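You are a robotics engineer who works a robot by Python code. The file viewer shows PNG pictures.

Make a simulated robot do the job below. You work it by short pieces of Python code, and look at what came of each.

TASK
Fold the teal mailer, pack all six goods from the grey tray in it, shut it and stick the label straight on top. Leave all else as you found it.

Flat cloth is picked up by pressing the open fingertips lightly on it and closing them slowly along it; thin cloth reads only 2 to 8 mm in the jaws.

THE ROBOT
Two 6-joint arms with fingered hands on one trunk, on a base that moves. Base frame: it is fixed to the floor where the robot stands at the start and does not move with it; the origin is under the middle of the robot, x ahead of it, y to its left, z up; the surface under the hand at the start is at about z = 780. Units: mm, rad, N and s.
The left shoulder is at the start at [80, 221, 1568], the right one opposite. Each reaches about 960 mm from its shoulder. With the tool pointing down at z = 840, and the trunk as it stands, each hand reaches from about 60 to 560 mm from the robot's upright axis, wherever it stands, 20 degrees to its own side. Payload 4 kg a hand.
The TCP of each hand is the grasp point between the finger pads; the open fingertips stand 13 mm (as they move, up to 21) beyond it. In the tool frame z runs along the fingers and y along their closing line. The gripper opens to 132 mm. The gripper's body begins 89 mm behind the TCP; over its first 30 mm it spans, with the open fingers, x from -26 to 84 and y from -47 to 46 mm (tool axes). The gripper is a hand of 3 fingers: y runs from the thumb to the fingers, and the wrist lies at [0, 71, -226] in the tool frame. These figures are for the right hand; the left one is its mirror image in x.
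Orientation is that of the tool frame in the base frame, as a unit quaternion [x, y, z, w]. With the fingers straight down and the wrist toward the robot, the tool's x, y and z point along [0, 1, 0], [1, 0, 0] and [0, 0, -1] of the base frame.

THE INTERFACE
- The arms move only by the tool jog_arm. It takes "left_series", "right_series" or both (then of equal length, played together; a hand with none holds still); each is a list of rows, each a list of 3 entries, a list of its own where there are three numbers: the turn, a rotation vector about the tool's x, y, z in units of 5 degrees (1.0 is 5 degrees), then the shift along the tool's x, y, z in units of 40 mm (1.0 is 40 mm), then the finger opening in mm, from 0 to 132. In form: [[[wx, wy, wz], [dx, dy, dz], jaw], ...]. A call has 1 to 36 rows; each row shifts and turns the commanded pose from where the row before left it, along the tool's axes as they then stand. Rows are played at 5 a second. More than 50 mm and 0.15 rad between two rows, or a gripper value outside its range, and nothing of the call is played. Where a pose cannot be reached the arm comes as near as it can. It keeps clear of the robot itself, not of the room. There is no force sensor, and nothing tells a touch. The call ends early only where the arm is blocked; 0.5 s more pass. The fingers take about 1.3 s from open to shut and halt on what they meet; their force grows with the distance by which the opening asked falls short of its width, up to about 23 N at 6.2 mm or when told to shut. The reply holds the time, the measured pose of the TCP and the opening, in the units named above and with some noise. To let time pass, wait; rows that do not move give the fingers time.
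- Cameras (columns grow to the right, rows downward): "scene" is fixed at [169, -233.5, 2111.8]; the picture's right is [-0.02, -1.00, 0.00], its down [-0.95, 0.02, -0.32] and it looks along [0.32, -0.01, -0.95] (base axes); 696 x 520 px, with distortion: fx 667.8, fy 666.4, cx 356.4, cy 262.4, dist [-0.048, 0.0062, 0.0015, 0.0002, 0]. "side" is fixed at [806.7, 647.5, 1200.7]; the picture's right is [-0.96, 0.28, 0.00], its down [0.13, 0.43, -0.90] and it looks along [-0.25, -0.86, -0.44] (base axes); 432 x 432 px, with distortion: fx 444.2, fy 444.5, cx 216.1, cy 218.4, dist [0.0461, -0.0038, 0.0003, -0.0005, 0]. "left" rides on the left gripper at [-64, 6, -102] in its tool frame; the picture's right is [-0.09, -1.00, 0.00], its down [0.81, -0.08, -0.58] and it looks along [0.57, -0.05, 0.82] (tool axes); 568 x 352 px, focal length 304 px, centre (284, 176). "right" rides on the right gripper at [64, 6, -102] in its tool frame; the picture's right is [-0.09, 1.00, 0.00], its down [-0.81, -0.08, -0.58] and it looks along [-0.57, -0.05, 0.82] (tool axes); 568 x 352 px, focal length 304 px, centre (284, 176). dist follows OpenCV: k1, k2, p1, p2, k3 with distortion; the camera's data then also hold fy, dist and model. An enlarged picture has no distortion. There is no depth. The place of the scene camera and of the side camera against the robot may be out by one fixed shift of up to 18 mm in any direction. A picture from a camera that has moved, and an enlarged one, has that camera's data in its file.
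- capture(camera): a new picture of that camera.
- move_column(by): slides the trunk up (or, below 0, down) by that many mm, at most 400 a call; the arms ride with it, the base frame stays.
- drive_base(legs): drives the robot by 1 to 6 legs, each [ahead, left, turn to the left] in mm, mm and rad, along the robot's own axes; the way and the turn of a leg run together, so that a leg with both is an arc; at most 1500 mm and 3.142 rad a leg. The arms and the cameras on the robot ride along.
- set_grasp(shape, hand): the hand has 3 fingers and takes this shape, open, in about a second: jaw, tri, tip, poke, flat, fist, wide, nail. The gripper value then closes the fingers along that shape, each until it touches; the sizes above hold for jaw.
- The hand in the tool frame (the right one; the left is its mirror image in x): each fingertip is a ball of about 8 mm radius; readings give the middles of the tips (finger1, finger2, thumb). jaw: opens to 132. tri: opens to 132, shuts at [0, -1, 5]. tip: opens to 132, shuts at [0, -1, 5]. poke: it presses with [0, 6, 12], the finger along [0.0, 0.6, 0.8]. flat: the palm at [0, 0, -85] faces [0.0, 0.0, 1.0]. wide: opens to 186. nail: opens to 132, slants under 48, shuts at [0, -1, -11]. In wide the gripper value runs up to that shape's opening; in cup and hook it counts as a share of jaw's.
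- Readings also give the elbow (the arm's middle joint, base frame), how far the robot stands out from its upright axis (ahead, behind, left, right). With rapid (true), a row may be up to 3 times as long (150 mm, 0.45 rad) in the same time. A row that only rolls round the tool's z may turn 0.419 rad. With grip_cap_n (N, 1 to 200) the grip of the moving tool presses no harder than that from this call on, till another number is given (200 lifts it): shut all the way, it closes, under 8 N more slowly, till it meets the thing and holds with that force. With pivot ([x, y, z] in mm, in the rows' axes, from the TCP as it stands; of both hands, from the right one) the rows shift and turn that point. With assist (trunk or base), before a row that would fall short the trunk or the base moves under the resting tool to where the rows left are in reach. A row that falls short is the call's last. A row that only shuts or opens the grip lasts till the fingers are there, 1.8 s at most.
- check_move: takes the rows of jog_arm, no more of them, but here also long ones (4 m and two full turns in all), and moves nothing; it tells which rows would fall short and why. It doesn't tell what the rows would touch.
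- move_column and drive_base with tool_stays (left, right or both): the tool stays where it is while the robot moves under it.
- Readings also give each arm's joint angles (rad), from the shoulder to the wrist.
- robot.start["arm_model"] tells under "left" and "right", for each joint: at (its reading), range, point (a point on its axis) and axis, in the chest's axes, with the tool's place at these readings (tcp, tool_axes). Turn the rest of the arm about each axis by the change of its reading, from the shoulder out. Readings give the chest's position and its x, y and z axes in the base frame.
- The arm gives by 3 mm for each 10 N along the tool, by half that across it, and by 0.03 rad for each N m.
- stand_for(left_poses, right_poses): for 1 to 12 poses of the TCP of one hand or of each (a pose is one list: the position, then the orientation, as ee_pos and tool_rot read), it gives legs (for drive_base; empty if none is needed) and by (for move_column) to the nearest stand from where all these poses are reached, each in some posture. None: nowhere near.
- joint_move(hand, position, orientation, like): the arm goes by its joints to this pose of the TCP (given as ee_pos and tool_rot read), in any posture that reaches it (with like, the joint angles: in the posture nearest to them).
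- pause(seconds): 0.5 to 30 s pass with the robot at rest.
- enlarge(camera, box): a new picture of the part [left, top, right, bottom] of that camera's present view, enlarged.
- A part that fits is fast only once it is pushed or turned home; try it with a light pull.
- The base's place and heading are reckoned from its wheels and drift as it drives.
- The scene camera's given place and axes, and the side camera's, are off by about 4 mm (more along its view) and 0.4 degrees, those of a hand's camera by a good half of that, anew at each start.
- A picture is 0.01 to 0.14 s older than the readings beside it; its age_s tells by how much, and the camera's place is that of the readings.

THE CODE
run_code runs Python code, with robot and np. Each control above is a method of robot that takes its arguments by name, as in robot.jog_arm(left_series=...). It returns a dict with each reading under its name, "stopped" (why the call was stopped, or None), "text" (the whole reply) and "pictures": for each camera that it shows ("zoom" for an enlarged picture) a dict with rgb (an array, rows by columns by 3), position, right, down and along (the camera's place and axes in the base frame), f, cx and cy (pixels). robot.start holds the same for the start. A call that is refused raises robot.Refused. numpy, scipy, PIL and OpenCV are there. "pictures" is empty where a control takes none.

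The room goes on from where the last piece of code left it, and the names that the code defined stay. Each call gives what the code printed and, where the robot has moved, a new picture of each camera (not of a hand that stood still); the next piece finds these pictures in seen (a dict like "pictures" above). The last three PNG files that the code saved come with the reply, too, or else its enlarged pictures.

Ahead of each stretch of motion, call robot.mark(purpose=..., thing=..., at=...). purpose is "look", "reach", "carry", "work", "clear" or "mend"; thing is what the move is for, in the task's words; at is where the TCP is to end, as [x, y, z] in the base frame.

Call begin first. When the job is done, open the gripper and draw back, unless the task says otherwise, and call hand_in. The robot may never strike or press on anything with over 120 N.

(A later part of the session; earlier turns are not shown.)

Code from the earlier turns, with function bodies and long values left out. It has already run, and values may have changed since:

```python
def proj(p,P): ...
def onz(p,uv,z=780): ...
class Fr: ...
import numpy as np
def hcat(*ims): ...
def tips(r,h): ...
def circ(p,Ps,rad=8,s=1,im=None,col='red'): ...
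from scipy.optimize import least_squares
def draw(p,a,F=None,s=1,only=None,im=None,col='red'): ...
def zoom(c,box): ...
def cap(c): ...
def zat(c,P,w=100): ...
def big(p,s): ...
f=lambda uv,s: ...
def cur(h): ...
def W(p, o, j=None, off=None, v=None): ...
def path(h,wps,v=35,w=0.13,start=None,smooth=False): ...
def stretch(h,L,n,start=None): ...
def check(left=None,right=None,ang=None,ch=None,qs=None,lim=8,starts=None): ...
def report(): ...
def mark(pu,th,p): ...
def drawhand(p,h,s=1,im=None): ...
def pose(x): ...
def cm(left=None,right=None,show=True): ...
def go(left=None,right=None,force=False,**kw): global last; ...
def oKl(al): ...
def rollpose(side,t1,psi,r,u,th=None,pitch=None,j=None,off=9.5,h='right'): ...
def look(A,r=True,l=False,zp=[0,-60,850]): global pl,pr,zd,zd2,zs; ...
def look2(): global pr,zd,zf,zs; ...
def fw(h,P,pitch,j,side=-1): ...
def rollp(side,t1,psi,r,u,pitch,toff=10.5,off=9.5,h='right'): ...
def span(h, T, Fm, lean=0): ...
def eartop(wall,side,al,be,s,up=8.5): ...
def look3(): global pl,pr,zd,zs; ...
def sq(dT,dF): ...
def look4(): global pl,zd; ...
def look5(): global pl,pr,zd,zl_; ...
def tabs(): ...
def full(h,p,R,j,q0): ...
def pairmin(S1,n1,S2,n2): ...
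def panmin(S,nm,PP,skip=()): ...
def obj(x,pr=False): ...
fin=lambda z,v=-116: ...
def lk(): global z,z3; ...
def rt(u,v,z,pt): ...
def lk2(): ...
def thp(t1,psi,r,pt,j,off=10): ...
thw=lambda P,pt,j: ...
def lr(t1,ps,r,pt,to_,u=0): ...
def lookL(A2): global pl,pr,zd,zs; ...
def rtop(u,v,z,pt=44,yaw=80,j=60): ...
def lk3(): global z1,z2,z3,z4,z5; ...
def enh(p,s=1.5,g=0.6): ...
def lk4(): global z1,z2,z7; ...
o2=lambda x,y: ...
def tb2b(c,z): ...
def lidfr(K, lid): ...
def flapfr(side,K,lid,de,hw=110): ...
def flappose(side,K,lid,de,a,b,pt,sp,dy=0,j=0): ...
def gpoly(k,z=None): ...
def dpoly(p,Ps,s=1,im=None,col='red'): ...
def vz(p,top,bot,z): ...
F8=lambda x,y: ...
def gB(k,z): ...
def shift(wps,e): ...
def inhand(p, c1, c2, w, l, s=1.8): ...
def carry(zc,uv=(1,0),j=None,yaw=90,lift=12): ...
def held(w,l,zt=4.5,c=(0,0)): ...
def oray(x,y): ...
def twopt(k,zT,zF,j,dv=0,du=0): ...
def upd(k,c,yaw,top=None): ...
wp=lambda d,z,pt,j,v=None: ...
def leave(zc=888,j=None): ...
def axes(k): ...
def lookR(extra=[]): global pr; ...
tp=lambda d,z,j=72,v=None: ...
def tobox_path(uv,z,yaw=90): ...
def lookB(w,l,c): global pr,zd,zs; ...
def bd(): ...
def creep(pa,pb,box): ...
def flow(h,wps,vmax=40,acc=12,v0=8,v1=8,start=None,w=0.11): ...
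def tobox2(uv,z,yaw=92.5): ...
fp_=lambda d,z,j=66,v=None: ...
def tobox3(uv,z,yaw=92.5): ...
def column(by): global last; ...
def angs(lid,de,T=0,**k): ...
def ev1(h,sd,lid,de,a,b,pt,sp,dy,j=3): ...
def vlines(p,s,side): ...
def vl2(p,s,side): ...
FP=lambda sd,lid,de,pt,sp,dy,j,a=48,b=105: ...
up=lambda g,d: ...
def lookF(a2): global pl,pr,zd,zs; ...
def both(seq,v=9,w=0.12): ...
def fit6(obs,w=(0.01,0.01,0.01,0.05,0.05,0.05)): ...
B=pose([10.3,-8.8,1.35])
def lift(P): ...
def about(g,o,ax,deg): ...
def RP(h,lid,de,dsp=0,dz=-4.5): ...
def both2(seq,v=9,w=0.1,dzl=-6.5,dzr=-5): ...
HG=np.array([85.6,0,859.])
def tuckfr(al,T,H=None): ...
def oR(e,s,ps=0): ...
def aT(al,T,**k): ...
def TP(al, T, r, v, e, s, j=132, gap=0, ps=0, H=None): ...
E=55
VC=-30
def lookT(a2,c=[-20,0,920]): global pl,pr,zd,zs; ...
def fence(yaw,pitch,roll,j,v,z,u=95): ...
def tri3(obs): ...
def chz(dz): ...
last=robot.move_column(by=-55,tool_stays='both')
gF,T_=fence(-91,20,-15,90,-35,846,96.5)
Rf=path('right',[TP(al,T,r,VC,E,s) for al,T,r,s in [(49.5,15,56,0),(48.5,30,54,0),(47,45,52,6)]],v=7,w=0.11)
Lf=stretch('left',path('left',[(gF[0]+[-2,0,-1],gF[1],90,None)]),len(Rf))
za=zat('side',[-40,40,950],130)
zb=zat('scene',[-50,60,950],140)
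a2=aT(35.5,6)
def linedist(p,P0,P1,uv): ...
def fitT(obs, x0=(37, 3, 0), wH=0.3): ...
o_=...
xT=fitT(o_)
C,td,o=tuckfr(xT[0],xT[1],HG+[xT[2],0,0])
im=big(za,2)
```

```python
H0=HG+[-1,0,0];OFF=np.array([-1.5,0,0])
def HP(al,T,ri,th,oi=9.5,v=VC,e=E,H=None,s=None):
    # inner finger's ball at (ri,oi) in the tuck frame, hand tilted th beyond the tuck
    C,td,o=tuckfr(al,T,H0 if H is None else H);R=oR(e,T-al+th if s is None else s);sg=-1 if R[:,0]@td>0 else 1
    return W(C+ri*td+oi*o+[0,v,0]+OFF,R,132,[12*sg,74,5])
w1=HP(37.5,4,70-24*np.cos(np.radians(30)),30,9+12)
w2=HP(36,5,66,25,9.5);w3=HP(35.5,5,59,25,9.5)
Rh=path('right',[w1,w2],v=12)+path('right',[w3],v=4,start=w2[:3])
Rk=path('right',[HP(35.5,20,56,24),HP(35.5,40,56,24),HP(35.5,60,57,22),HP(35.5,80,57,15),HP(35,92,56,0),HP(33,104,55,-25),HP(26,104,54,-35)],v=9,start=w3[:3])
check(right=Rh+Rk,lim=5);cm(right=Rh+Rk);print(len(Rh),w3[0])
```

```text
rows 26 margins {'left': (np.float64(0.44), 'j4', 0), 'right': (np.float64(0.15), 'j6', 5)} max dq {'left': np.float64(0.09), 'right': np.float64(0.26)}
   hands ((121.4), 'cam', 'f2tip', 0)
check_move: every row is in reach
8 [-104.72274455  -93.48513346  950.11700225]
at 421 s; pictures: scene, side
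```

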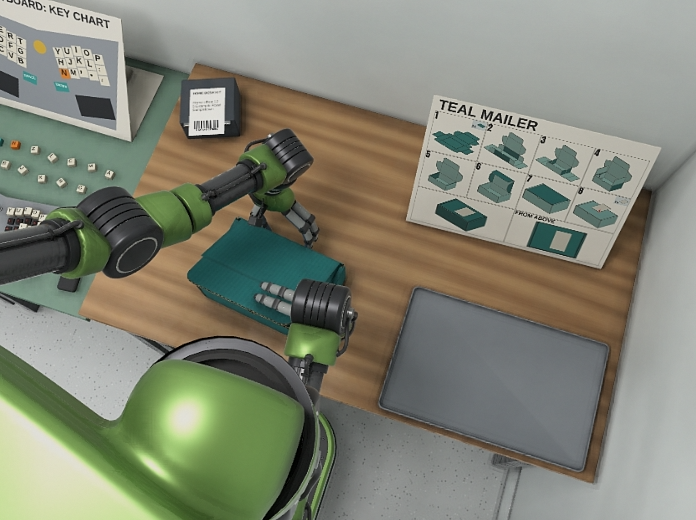

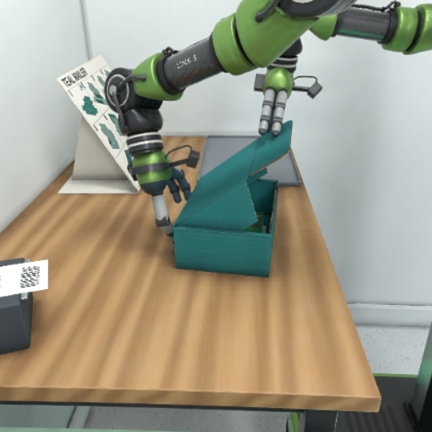

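```python
w2=HP(36,5,64,25,9.5);w3=HP(35.5,5,59,25,9.5)
Rh=path('right',[w1,w2],v=12)+path('right',[w3],v=6,start=w2[:3])
mark('mend','tuck flap of the lid: hook its free edge after the finger slid',w3[0])
go(right=Rh)
def lookH(al,T):
    global za,zb,zr
    C,td,o=tuckfr(al,T,H0);P=C+50*td
    za=zat('side',P+[10,20,0],120);zb=zat('scene',P+[10,30,0],140);zr=cap('right');a2=aT(al,T)
    im=draw(za,a2,s=2,only=['lid','T','F']);circ(za,list(tips(last,'right')[:2]),8,2,im,'yellow')
    hcat(im,draw(zb,a2,s=1.4,only=['lid','T','F'])).save('a.png');draw(zr,a2,s=2.4,only=['lid','T','F']).save('b.png')
    for t_ in B.inv(tips(last,'right'))[:2]:print('r,o',((t_-C)@td).round(1),((t_-C)@o).round(1))
lookH(35.5,5)
```

```text
left p [102.2  14.7 831.4] err [-1.3 -1.7  2.5] rot err [-0.2  0.3  0.2] w 90.6 tips [[93.1, -36.3, 847.3], [116.4, -36.5, 840.7], [97.5, 63.5, 810.0]]
right p [-103.   -95.3  951. ] err [ 1.8 -1.8  0.9] rot err [ 0.1 -0.1  0.2] w 131.1 tips [[-111.0, -31.2, 990.9], [-87.2, -32.2, 987.4], [-107.5, -154.3, 905.7]]
t 422.6 stopped None chest z 1513.6
r,o 81.1 0.9
r,o 58.8 9.9
at 423 s; pictures: scene, right, side, a.png, b.png
```

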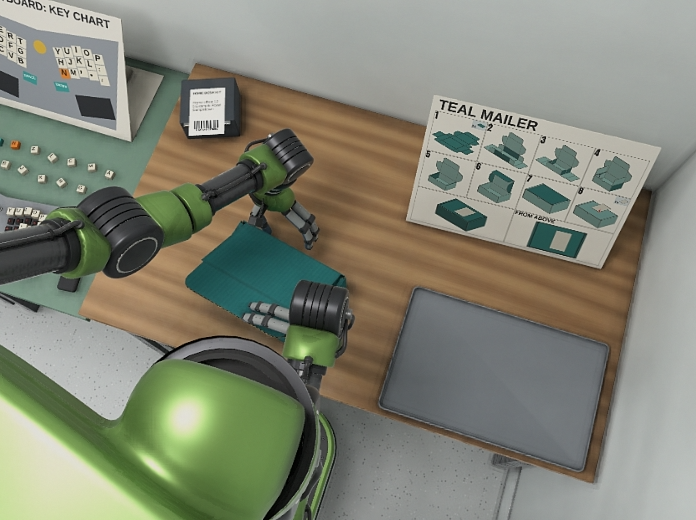

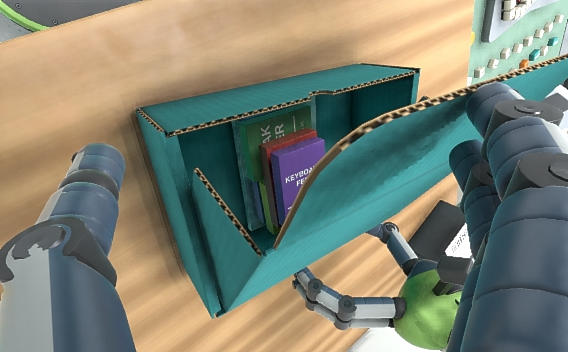

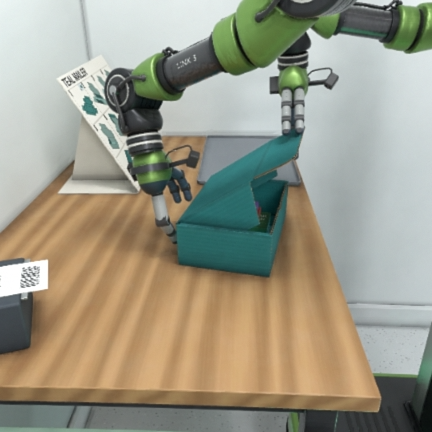

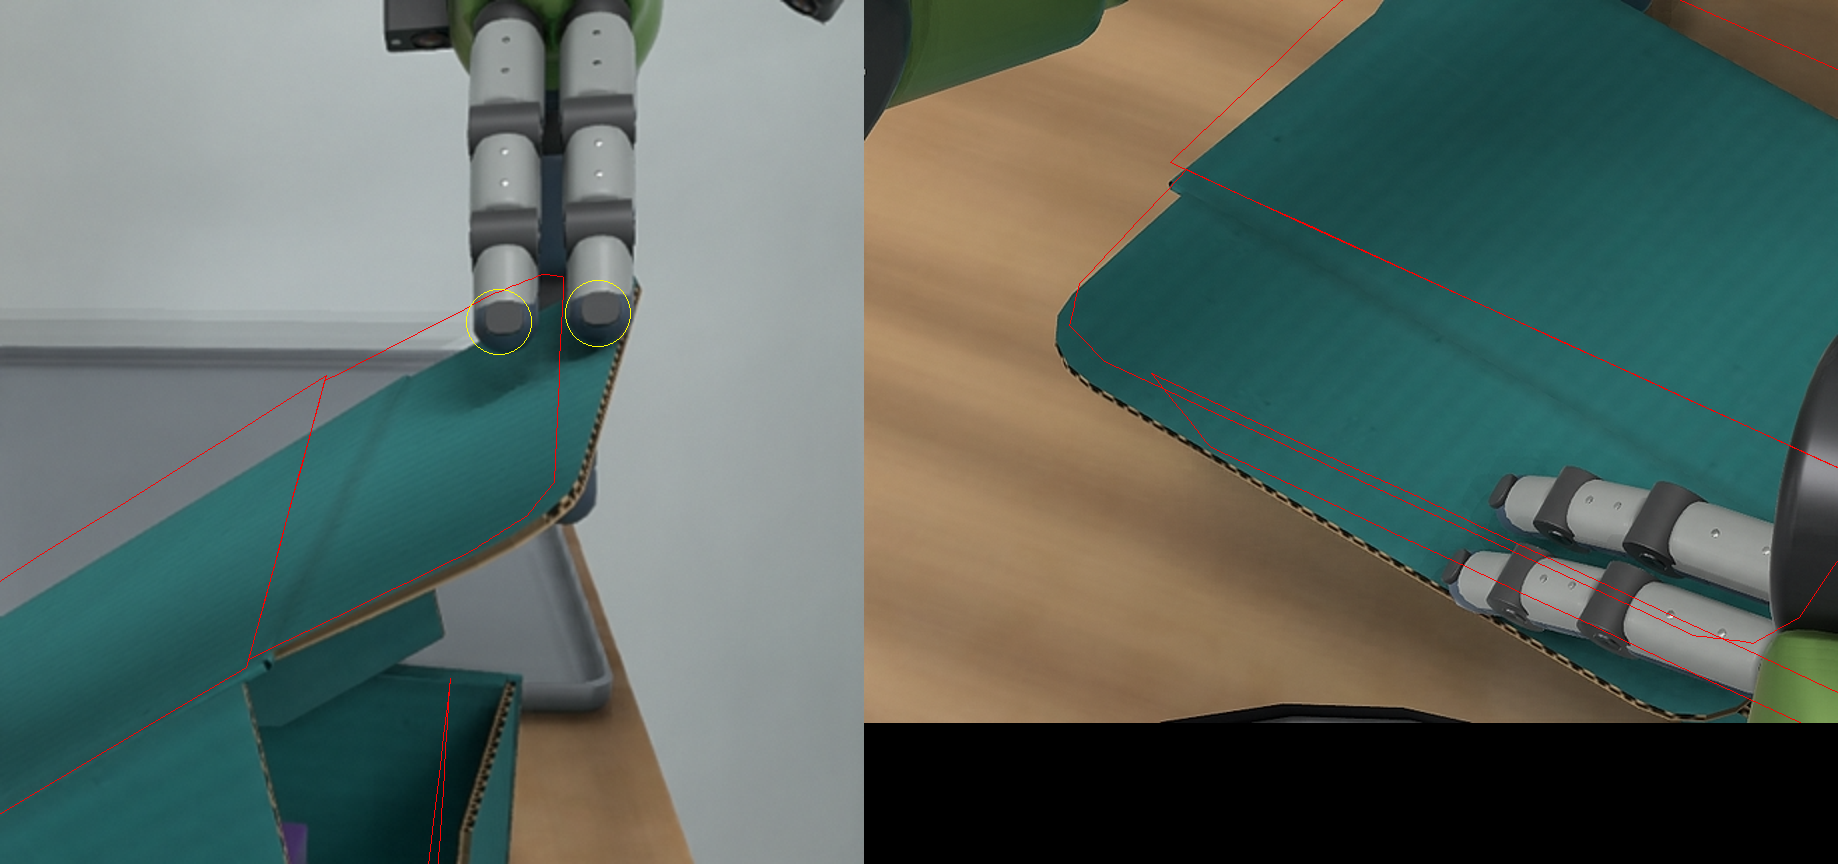

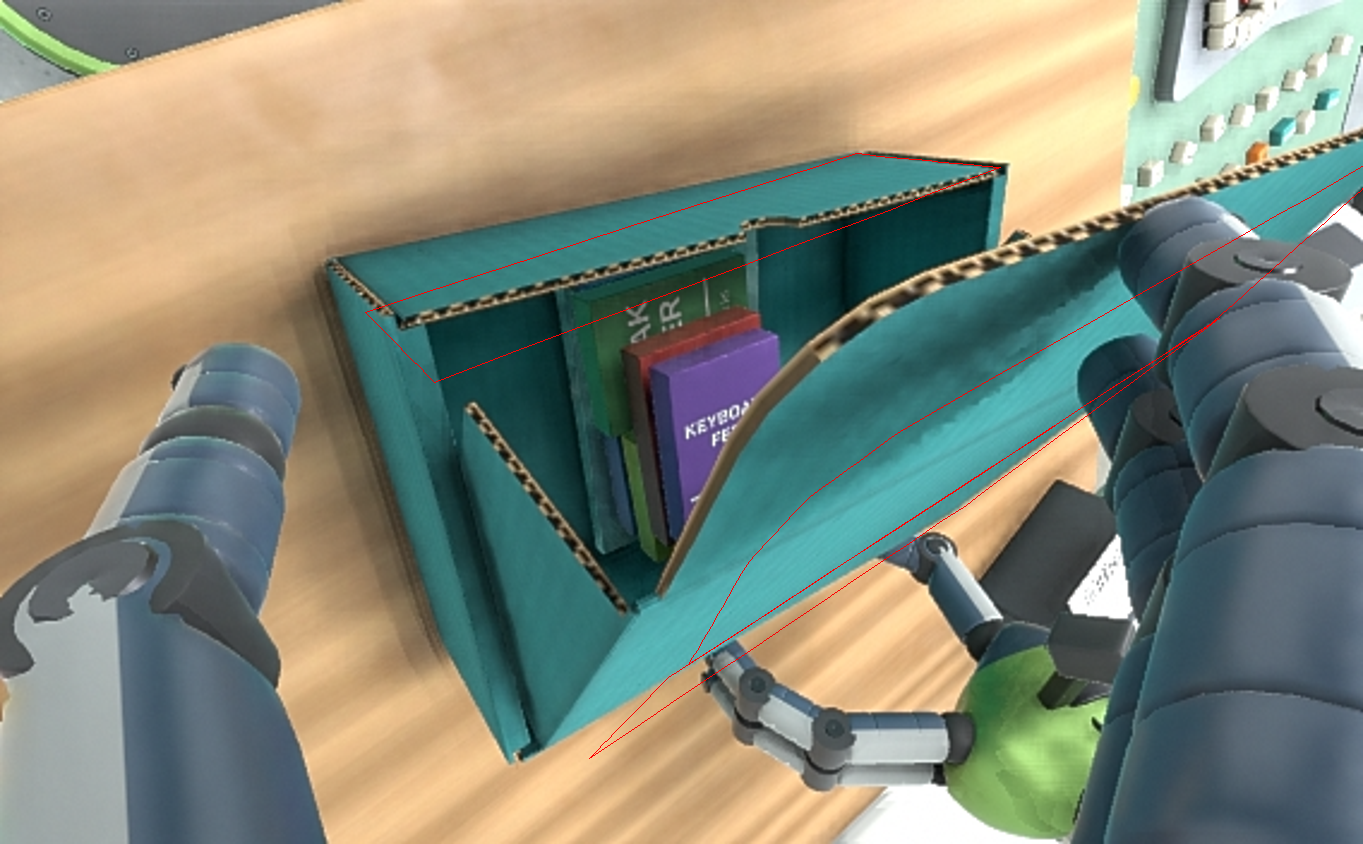

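```python
z1=zat('scene',[70,-10,850],200);z3=zat('side',[0,120,825],130)
big(z1,1.8).save('a.png');big(z3,2.2).save('c.png')
```

```text
at 423 s; pictures: a.png, c.png
```

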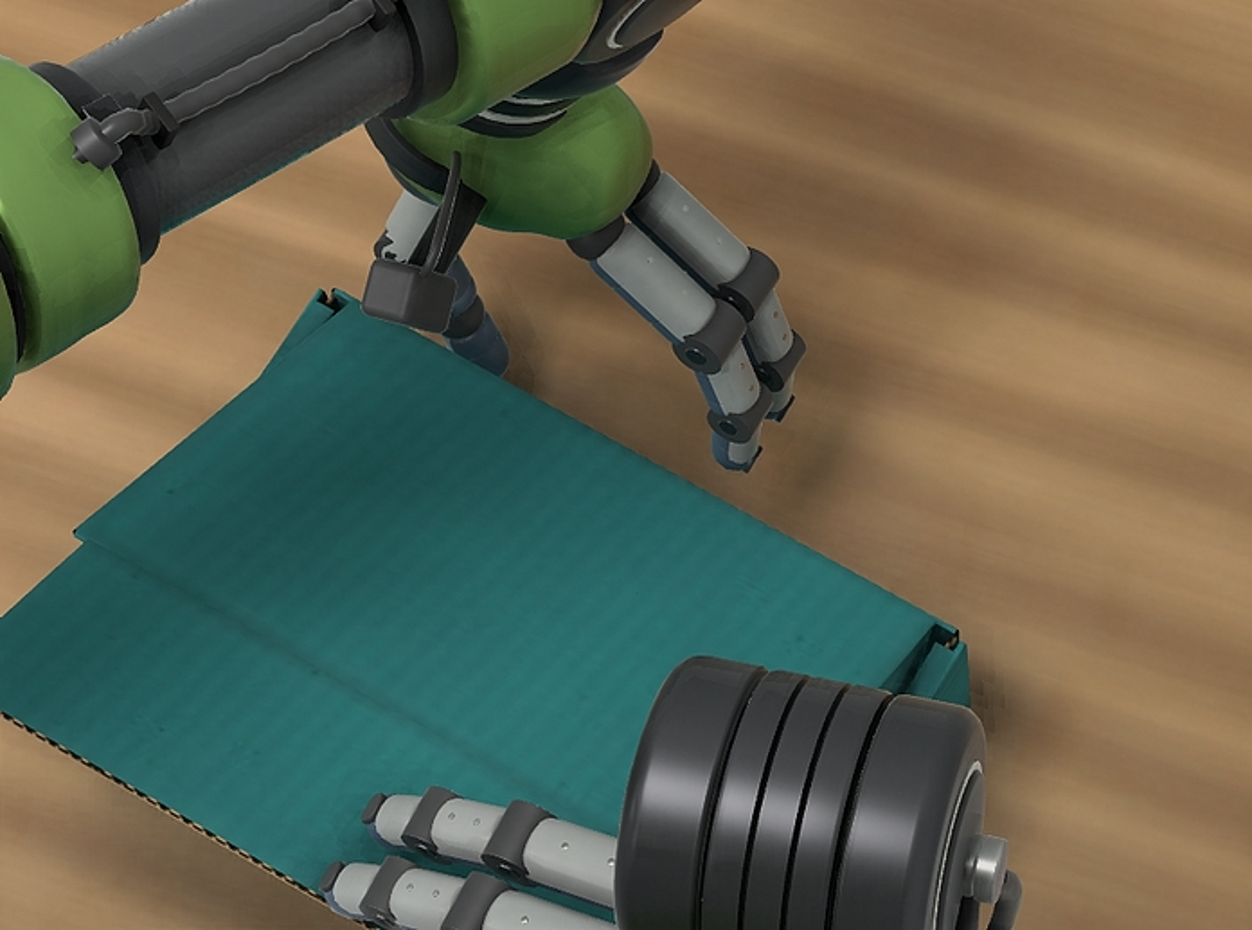

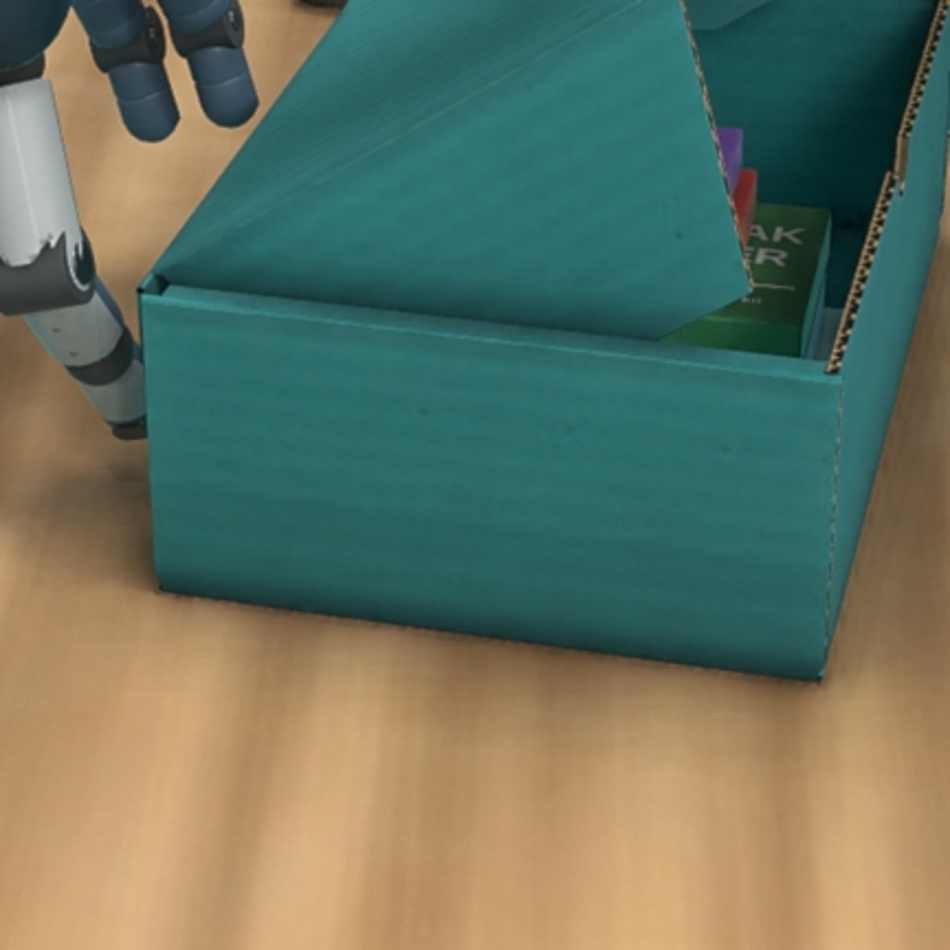

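```python
obs=[(z1,f((319,289),1.8),[80,120.5,861.5]),(z1,f((965,645),1.8),[80,-120.5,861.5]),
(z3,f((143,300),2.2),[80,120.5,861.5]),(z3,f((838,382),2.2),[-80,120.5,861.5]),(z3,f((822,681),2.2),[-80,120.5,781]),(z3,f((160,590),2.2),[80,120.5,781])]
x6,T6=fit6(obs,w=(.01,.01,.01,2,2,2))
B=pose(x6[:3]);print(np.degrees(B.th))
print('hinge',B.inv(onz(z1,f((560,414),1.8),860.5)) if False else '')
o_=[(za,f((268,664),2),0,0,110),(za,f((408,375),2),0,1,-110),(za,f((639,292),2),71,0,-85),(za,f((580,485),2),71,0,85),
(zb,f((1171-864,185),1.4),0,0,110),(zb,f((1200-864,450),1.4),71,0),(zb,f((1580-864,668),1.4),71,0)]
xT=fitT(o_)
C,td,o=tuckfr(xT[0],xT[1],HG+[xT[2],0,0])
for t_ in B.inv(tips(last,'right')):print(((t_-C)@td).round(1),((t_-C)@o).round(1),t_[1].round(1))
report()
```

```text
du dv yaw dz pitch roll [-10.39  -5.86  -5.11  -0.28   0.16  -0.31] res [ 1.7  0.3 -2.  -1.2  0.6 -1.2  0.2 -1.  -0.2  0.7  0.2  0.2]
-30.638957059349025
hinge 
alpha,T,dH [35.4  4.9 -3.8] res [-0.   0.4  1.1  0.2  1.3 -1.2 -0.   1.5 -0.3 -1.3 -1.3 -0.4 -1.1]
67.4 9.2 -34.2
45.2 18.2 -33.1
11.8 -56.9 -156.5
left p [110.3  30.5 831.4] err [-1.2 -1.8  2.5] rot err [-0.2  0.3  0.2] w 90.6 tips [[105.8, -21.1, 847.3], [129.0, -19.3, 840.7], [101.3, 78.7, 810.0]]
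right p [-84.3 -97.3 951. ] err [ 1.9 -1.7  0.9] rot err [ 0.1 -0.   0.2] w 131.1 tips [[-98.0, -34.2, 990.9], [-74.2, -33.1, 987.4], [-83.5, -156.5, 905.7]]
t 422.6 stopped None chest z 1513.6
at 423 s; pictures: none, as the robot has not moved
```

```python
H0=HG+[-3.5,0,0]
def OP(al,T,ro,oo,th,**k): return HP(al,T,ro-24*np.cos(np.radians(th)),th,oo+24*np.sin(np.radians(th)),**k)
w1=OP(35.4,4.9,73,15,24);w2=OP(35.4,4.9,85,13,24);w3=HP(37.5,5,59,25)
Rh=path('right',[w1,w2,w3],v=8,w=0.08)
gF,T_=fence(-88.5,20,-15,90,-42,845,93.5);print(T_.round(1))
Lh=stretch('left',path('left',[gF],v=8),len(Rh))
mark('mend','tuck flap of the lid: hook its free edge after the finger slid',w3[0])
go(left=Lh,right=Rh)
lookH(37.5,5)
```

```text
[[116.7 -41.4 838.8]
 [ 93.5 -42.  845. ]
 [ 93.2  58.9 807.5]]
left p [100.7   8.7 831.6] err [ 0.5 -1.   2.7] rot err [-0.2  0.5  0.1] w 90.6 tips [[93.9, -42.6, 847.5], [117.1, -41.8, 840.9], [93.9, 57.3, 810.2]]
right p [-101.9  -96.3  956. ] err [ 2.1 -2.8 -0.6] rot err [ 0.5 -0.6 -0.1] w 131.4 tips [[-109.1, -33.5, 994.4], [-85.1, -32.1, 995.3], [-107.8, -154.9, 910.5]]
t 424.1 stopped None chest z 1514.1
r,o 79.6 -2.0
r,o 59.8 11.6
at 424 s; pictures: scene, right, left, side, a.png, b.png
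```

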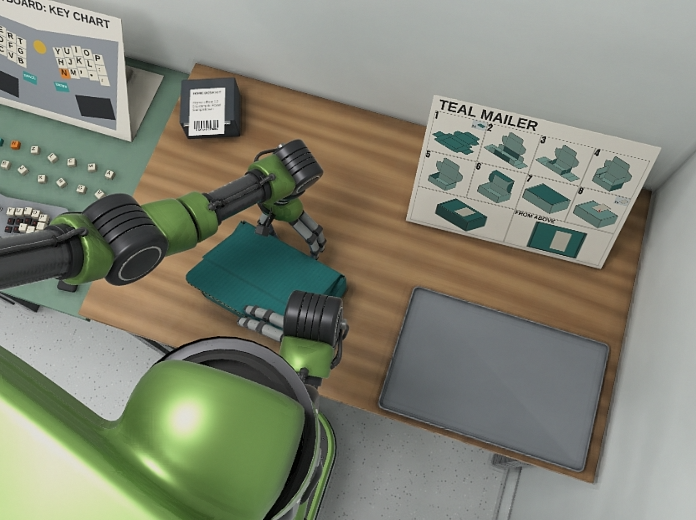

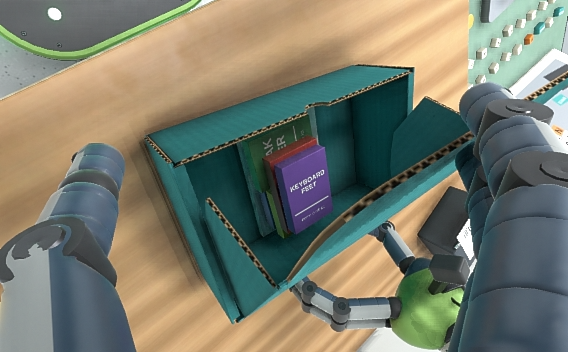

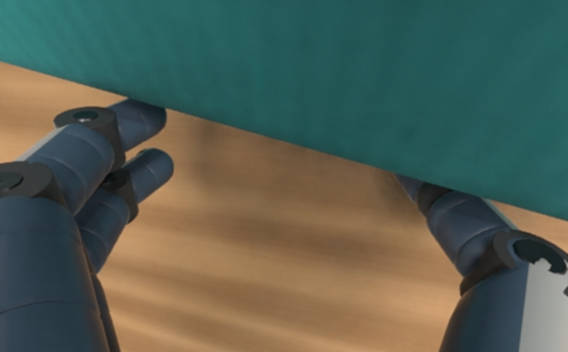

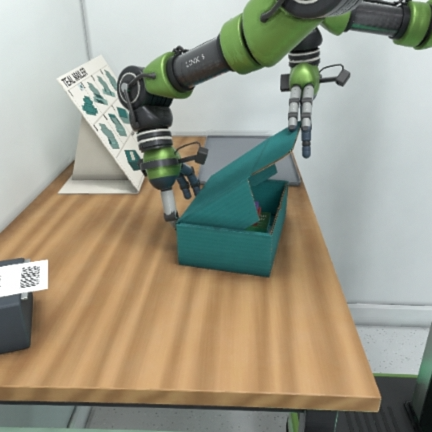

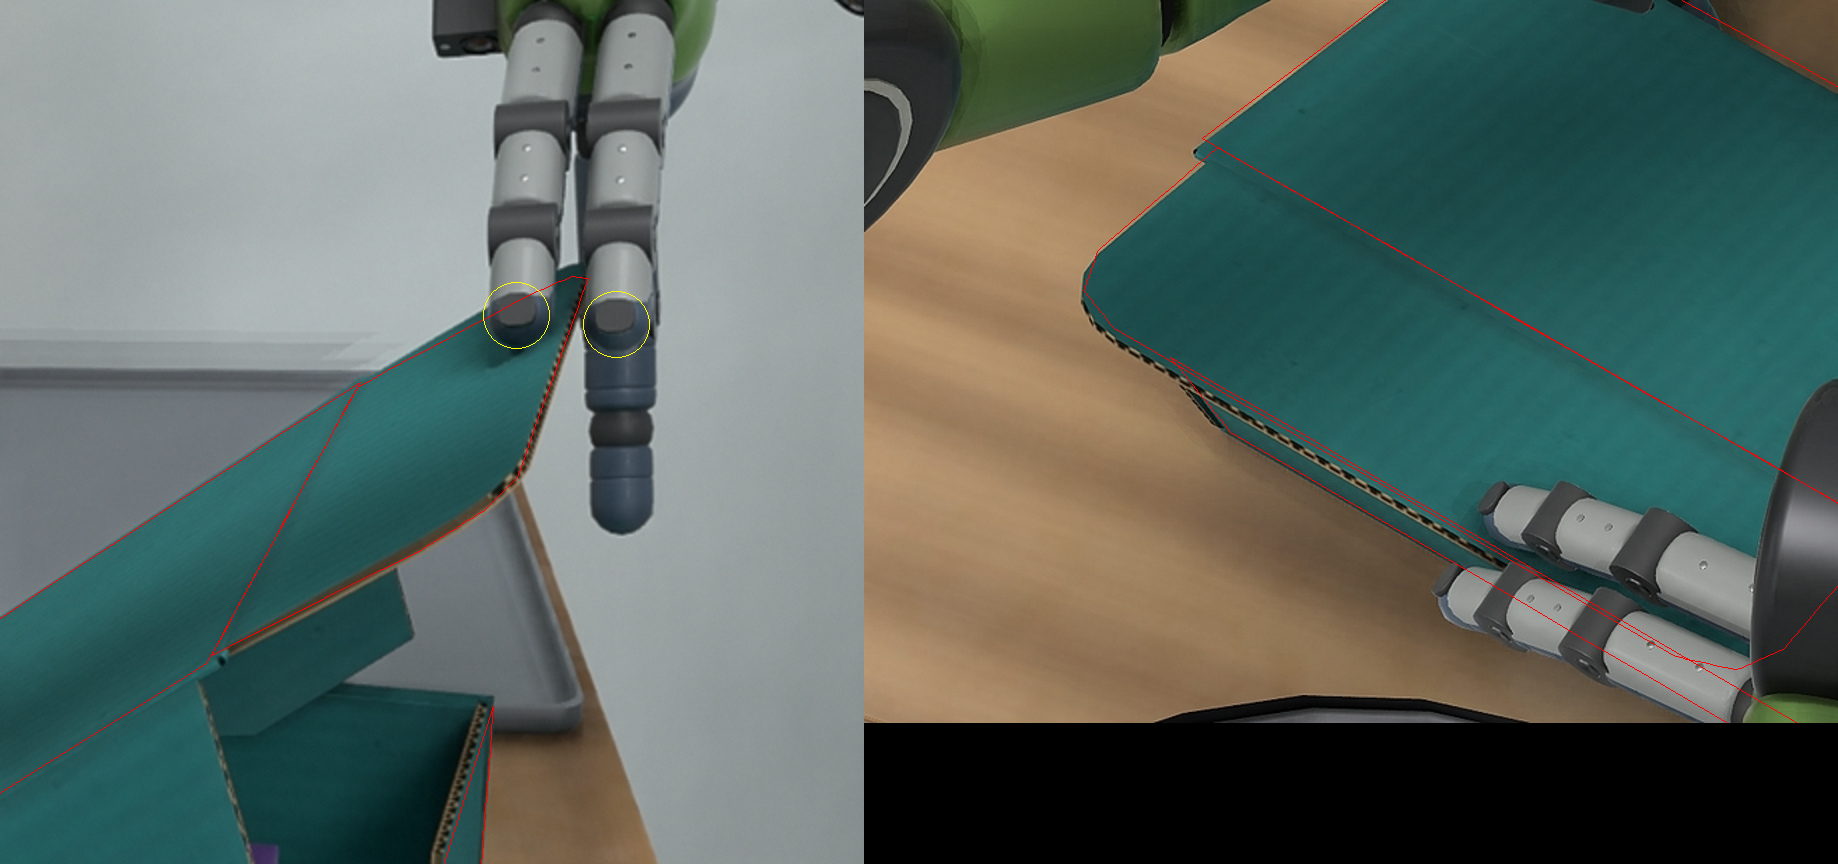

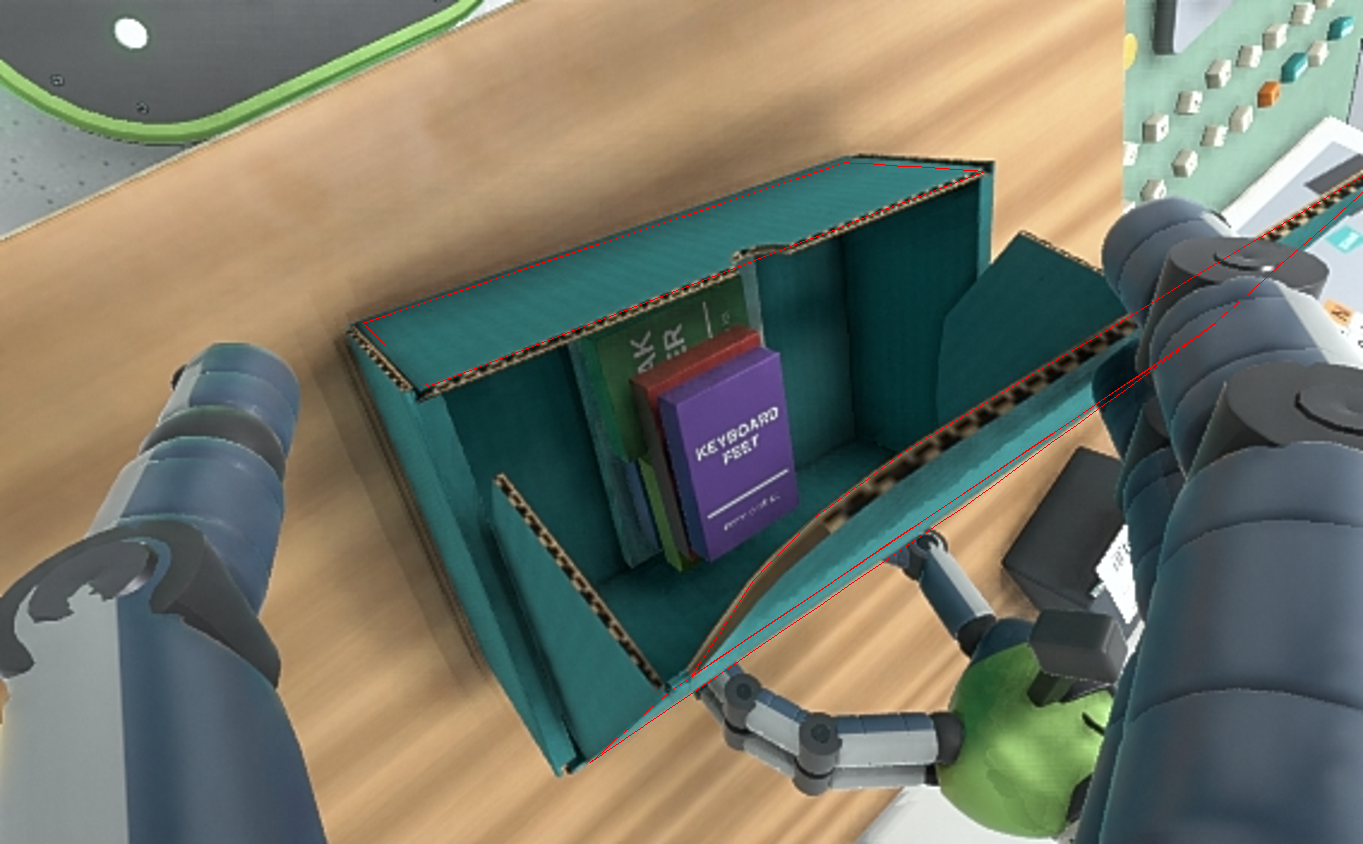

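```python
Rk=path('right',[HP(36.5,6,55,24,s=-7),HP(37.5,18,52,0,s=-4),HP(39,30,52,0,s=3)],v=6,w=0.08)
print(len(Rk),[g[0].round(1) for g in Rk])
mark('work','tuck flap of the lid',Rk[-1][0])
go(right=Rk)
lookH(39,30)
```

```text
5 [array([-103.1,  -93.5,  950.7]), array([-103. ,  -93.5,  946.5]), array([-102.9,  -93.5,  942.3]), array([-101.3,  -93.5,  938.7]), array([-99.7, -93.5, 935.1])]
left p [101.    9.1 832. ] err [ 0.7 -0.6  3.1] rot err [-0.2  0.5  0.2] w 90.8 tips [[94.2, -43.0, 847.5], [117.5, -41.4, 841.3], [94.0, 57.7, 810.6]]
right p [-99.5 -95.3 936.1] err [ 0.2 -1.8  1. ] rot err [ 0.8 -0.2  0.9] w 130.9 tips [[-114.4, -31.4, 974.7], [-90.8, -32.1, 977.3], [-96.4, -153.7, 890.0]]
t 425.8 stopped None chest z 1514.0
r,o 77.9 6.0
r,o 55.0 12.3
at 426 s; pictures: scene, right, side, a.png, b.png
```

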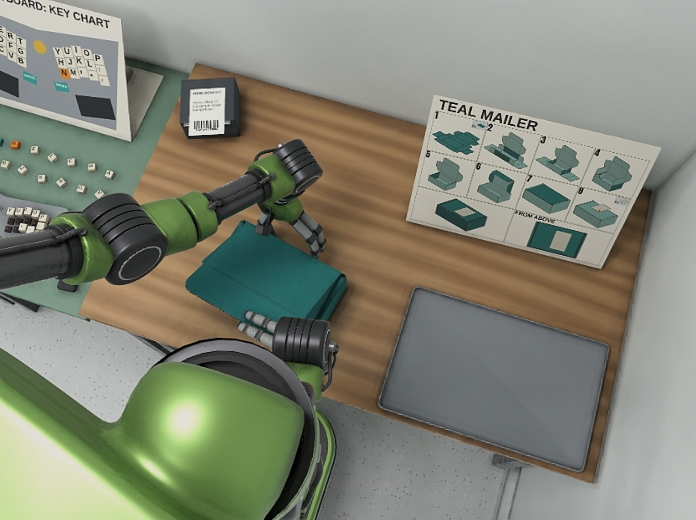

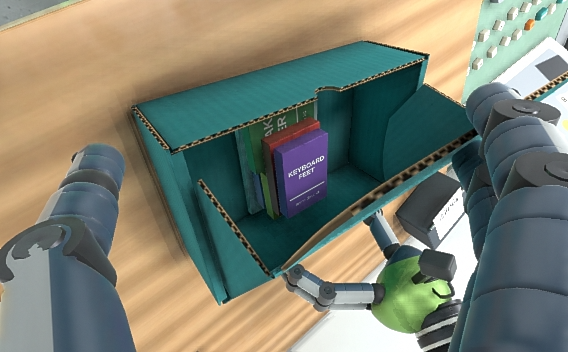

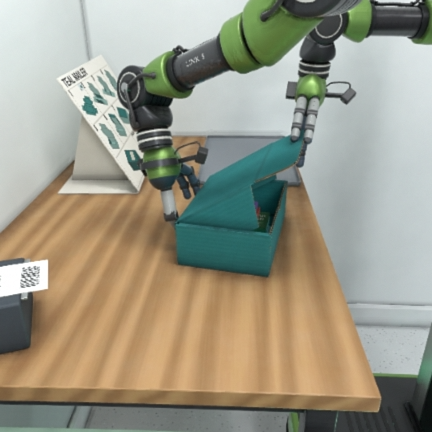

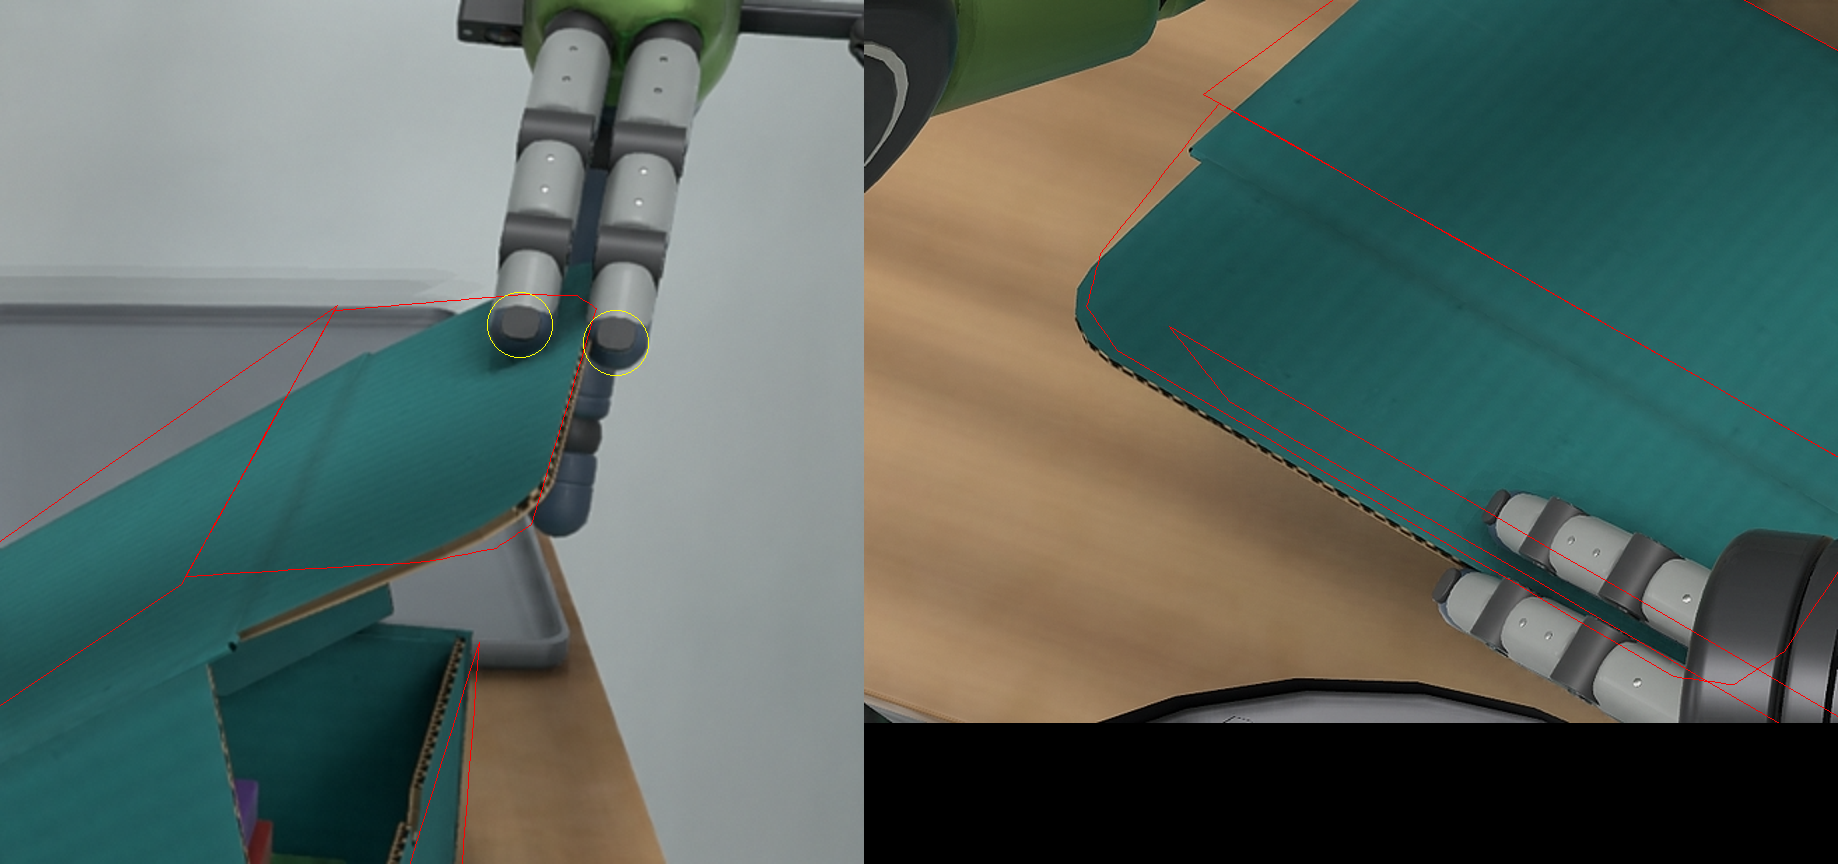

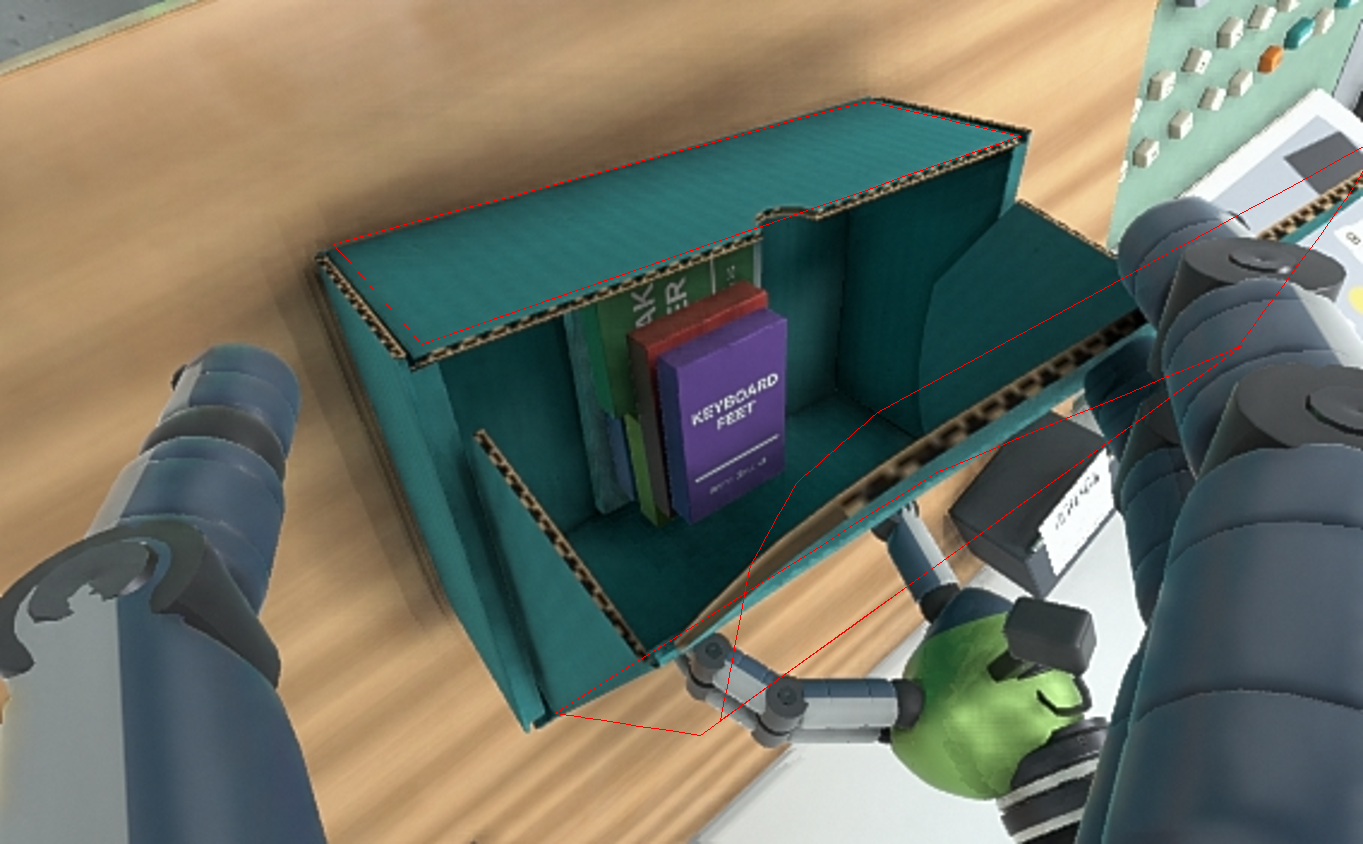

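```python
def hookmove(g,ax,tr,ds):
    # ax: toward the hinge, tr: closing direction, ds: spin about the outer fingertip
    P=g[0]+g[1]@[12,74,5];P2=g[0]+g[1]@[-12,74,5]
    if P2[0]<P[0] and abs(P2[0]-P[0])>abs(P2[2]-P[2]) or (abs(P2[0]-P[0])<=abs(P2[2]-P[2]) and P2[2]<P[2]): P=P2
    d=H0-P;d[1]=0;d/=np.linalg.norm(d);n=np.array([d[2],0,-d[0]])
    g2=about(g,P,[0,-1,0],ds);return (g2[0]+ax*d+tr*n,g2[1],132,None)
g=cur('right');w=hookmove(g,11,13,7);print(g[0],w[0],w[1][:,2],g[1][:,2])
Rk=path('right',[w],v=4,w=0.05)
mark('work','tuck flap of the lid',Rk[-1][0])
go(right=Rk)
lookH(33,25)
```

```text
[-99.70781859 -93.48513346 935.13792032] [-92.24405375 -93.48513346 920.35664001] [ 0.14224426  0.57357644 -0.80670728] [ 0.04287111  0.57357644 -0.81802942]
left p [101.1   8.7 832.6] err [ 0.8 -1.   3.7] rot err [-0.   0.2  0.6] w 88.2 tips [[94.7, -42.4, 848.1], [117.9, -41.7, 841.8], [93.9, 57.3, 811.3]]
right p [-96.1 -95.2 923.1] err [-3.9 -1.7  2.7] rot err [ 1.1 -0.6  1.5] w 131.4 tips [[-117.1, -31.7, 961.9], [-93.5, -31.9, 966.1], [-86.6, -153.2, 877.3]]
t 427.4 stopped None chest z 1514.0
r,o 71.1 8.6
r,o 48.3 16.1
at 427 s; pictures: scene, right, side, a.png, b.png
```

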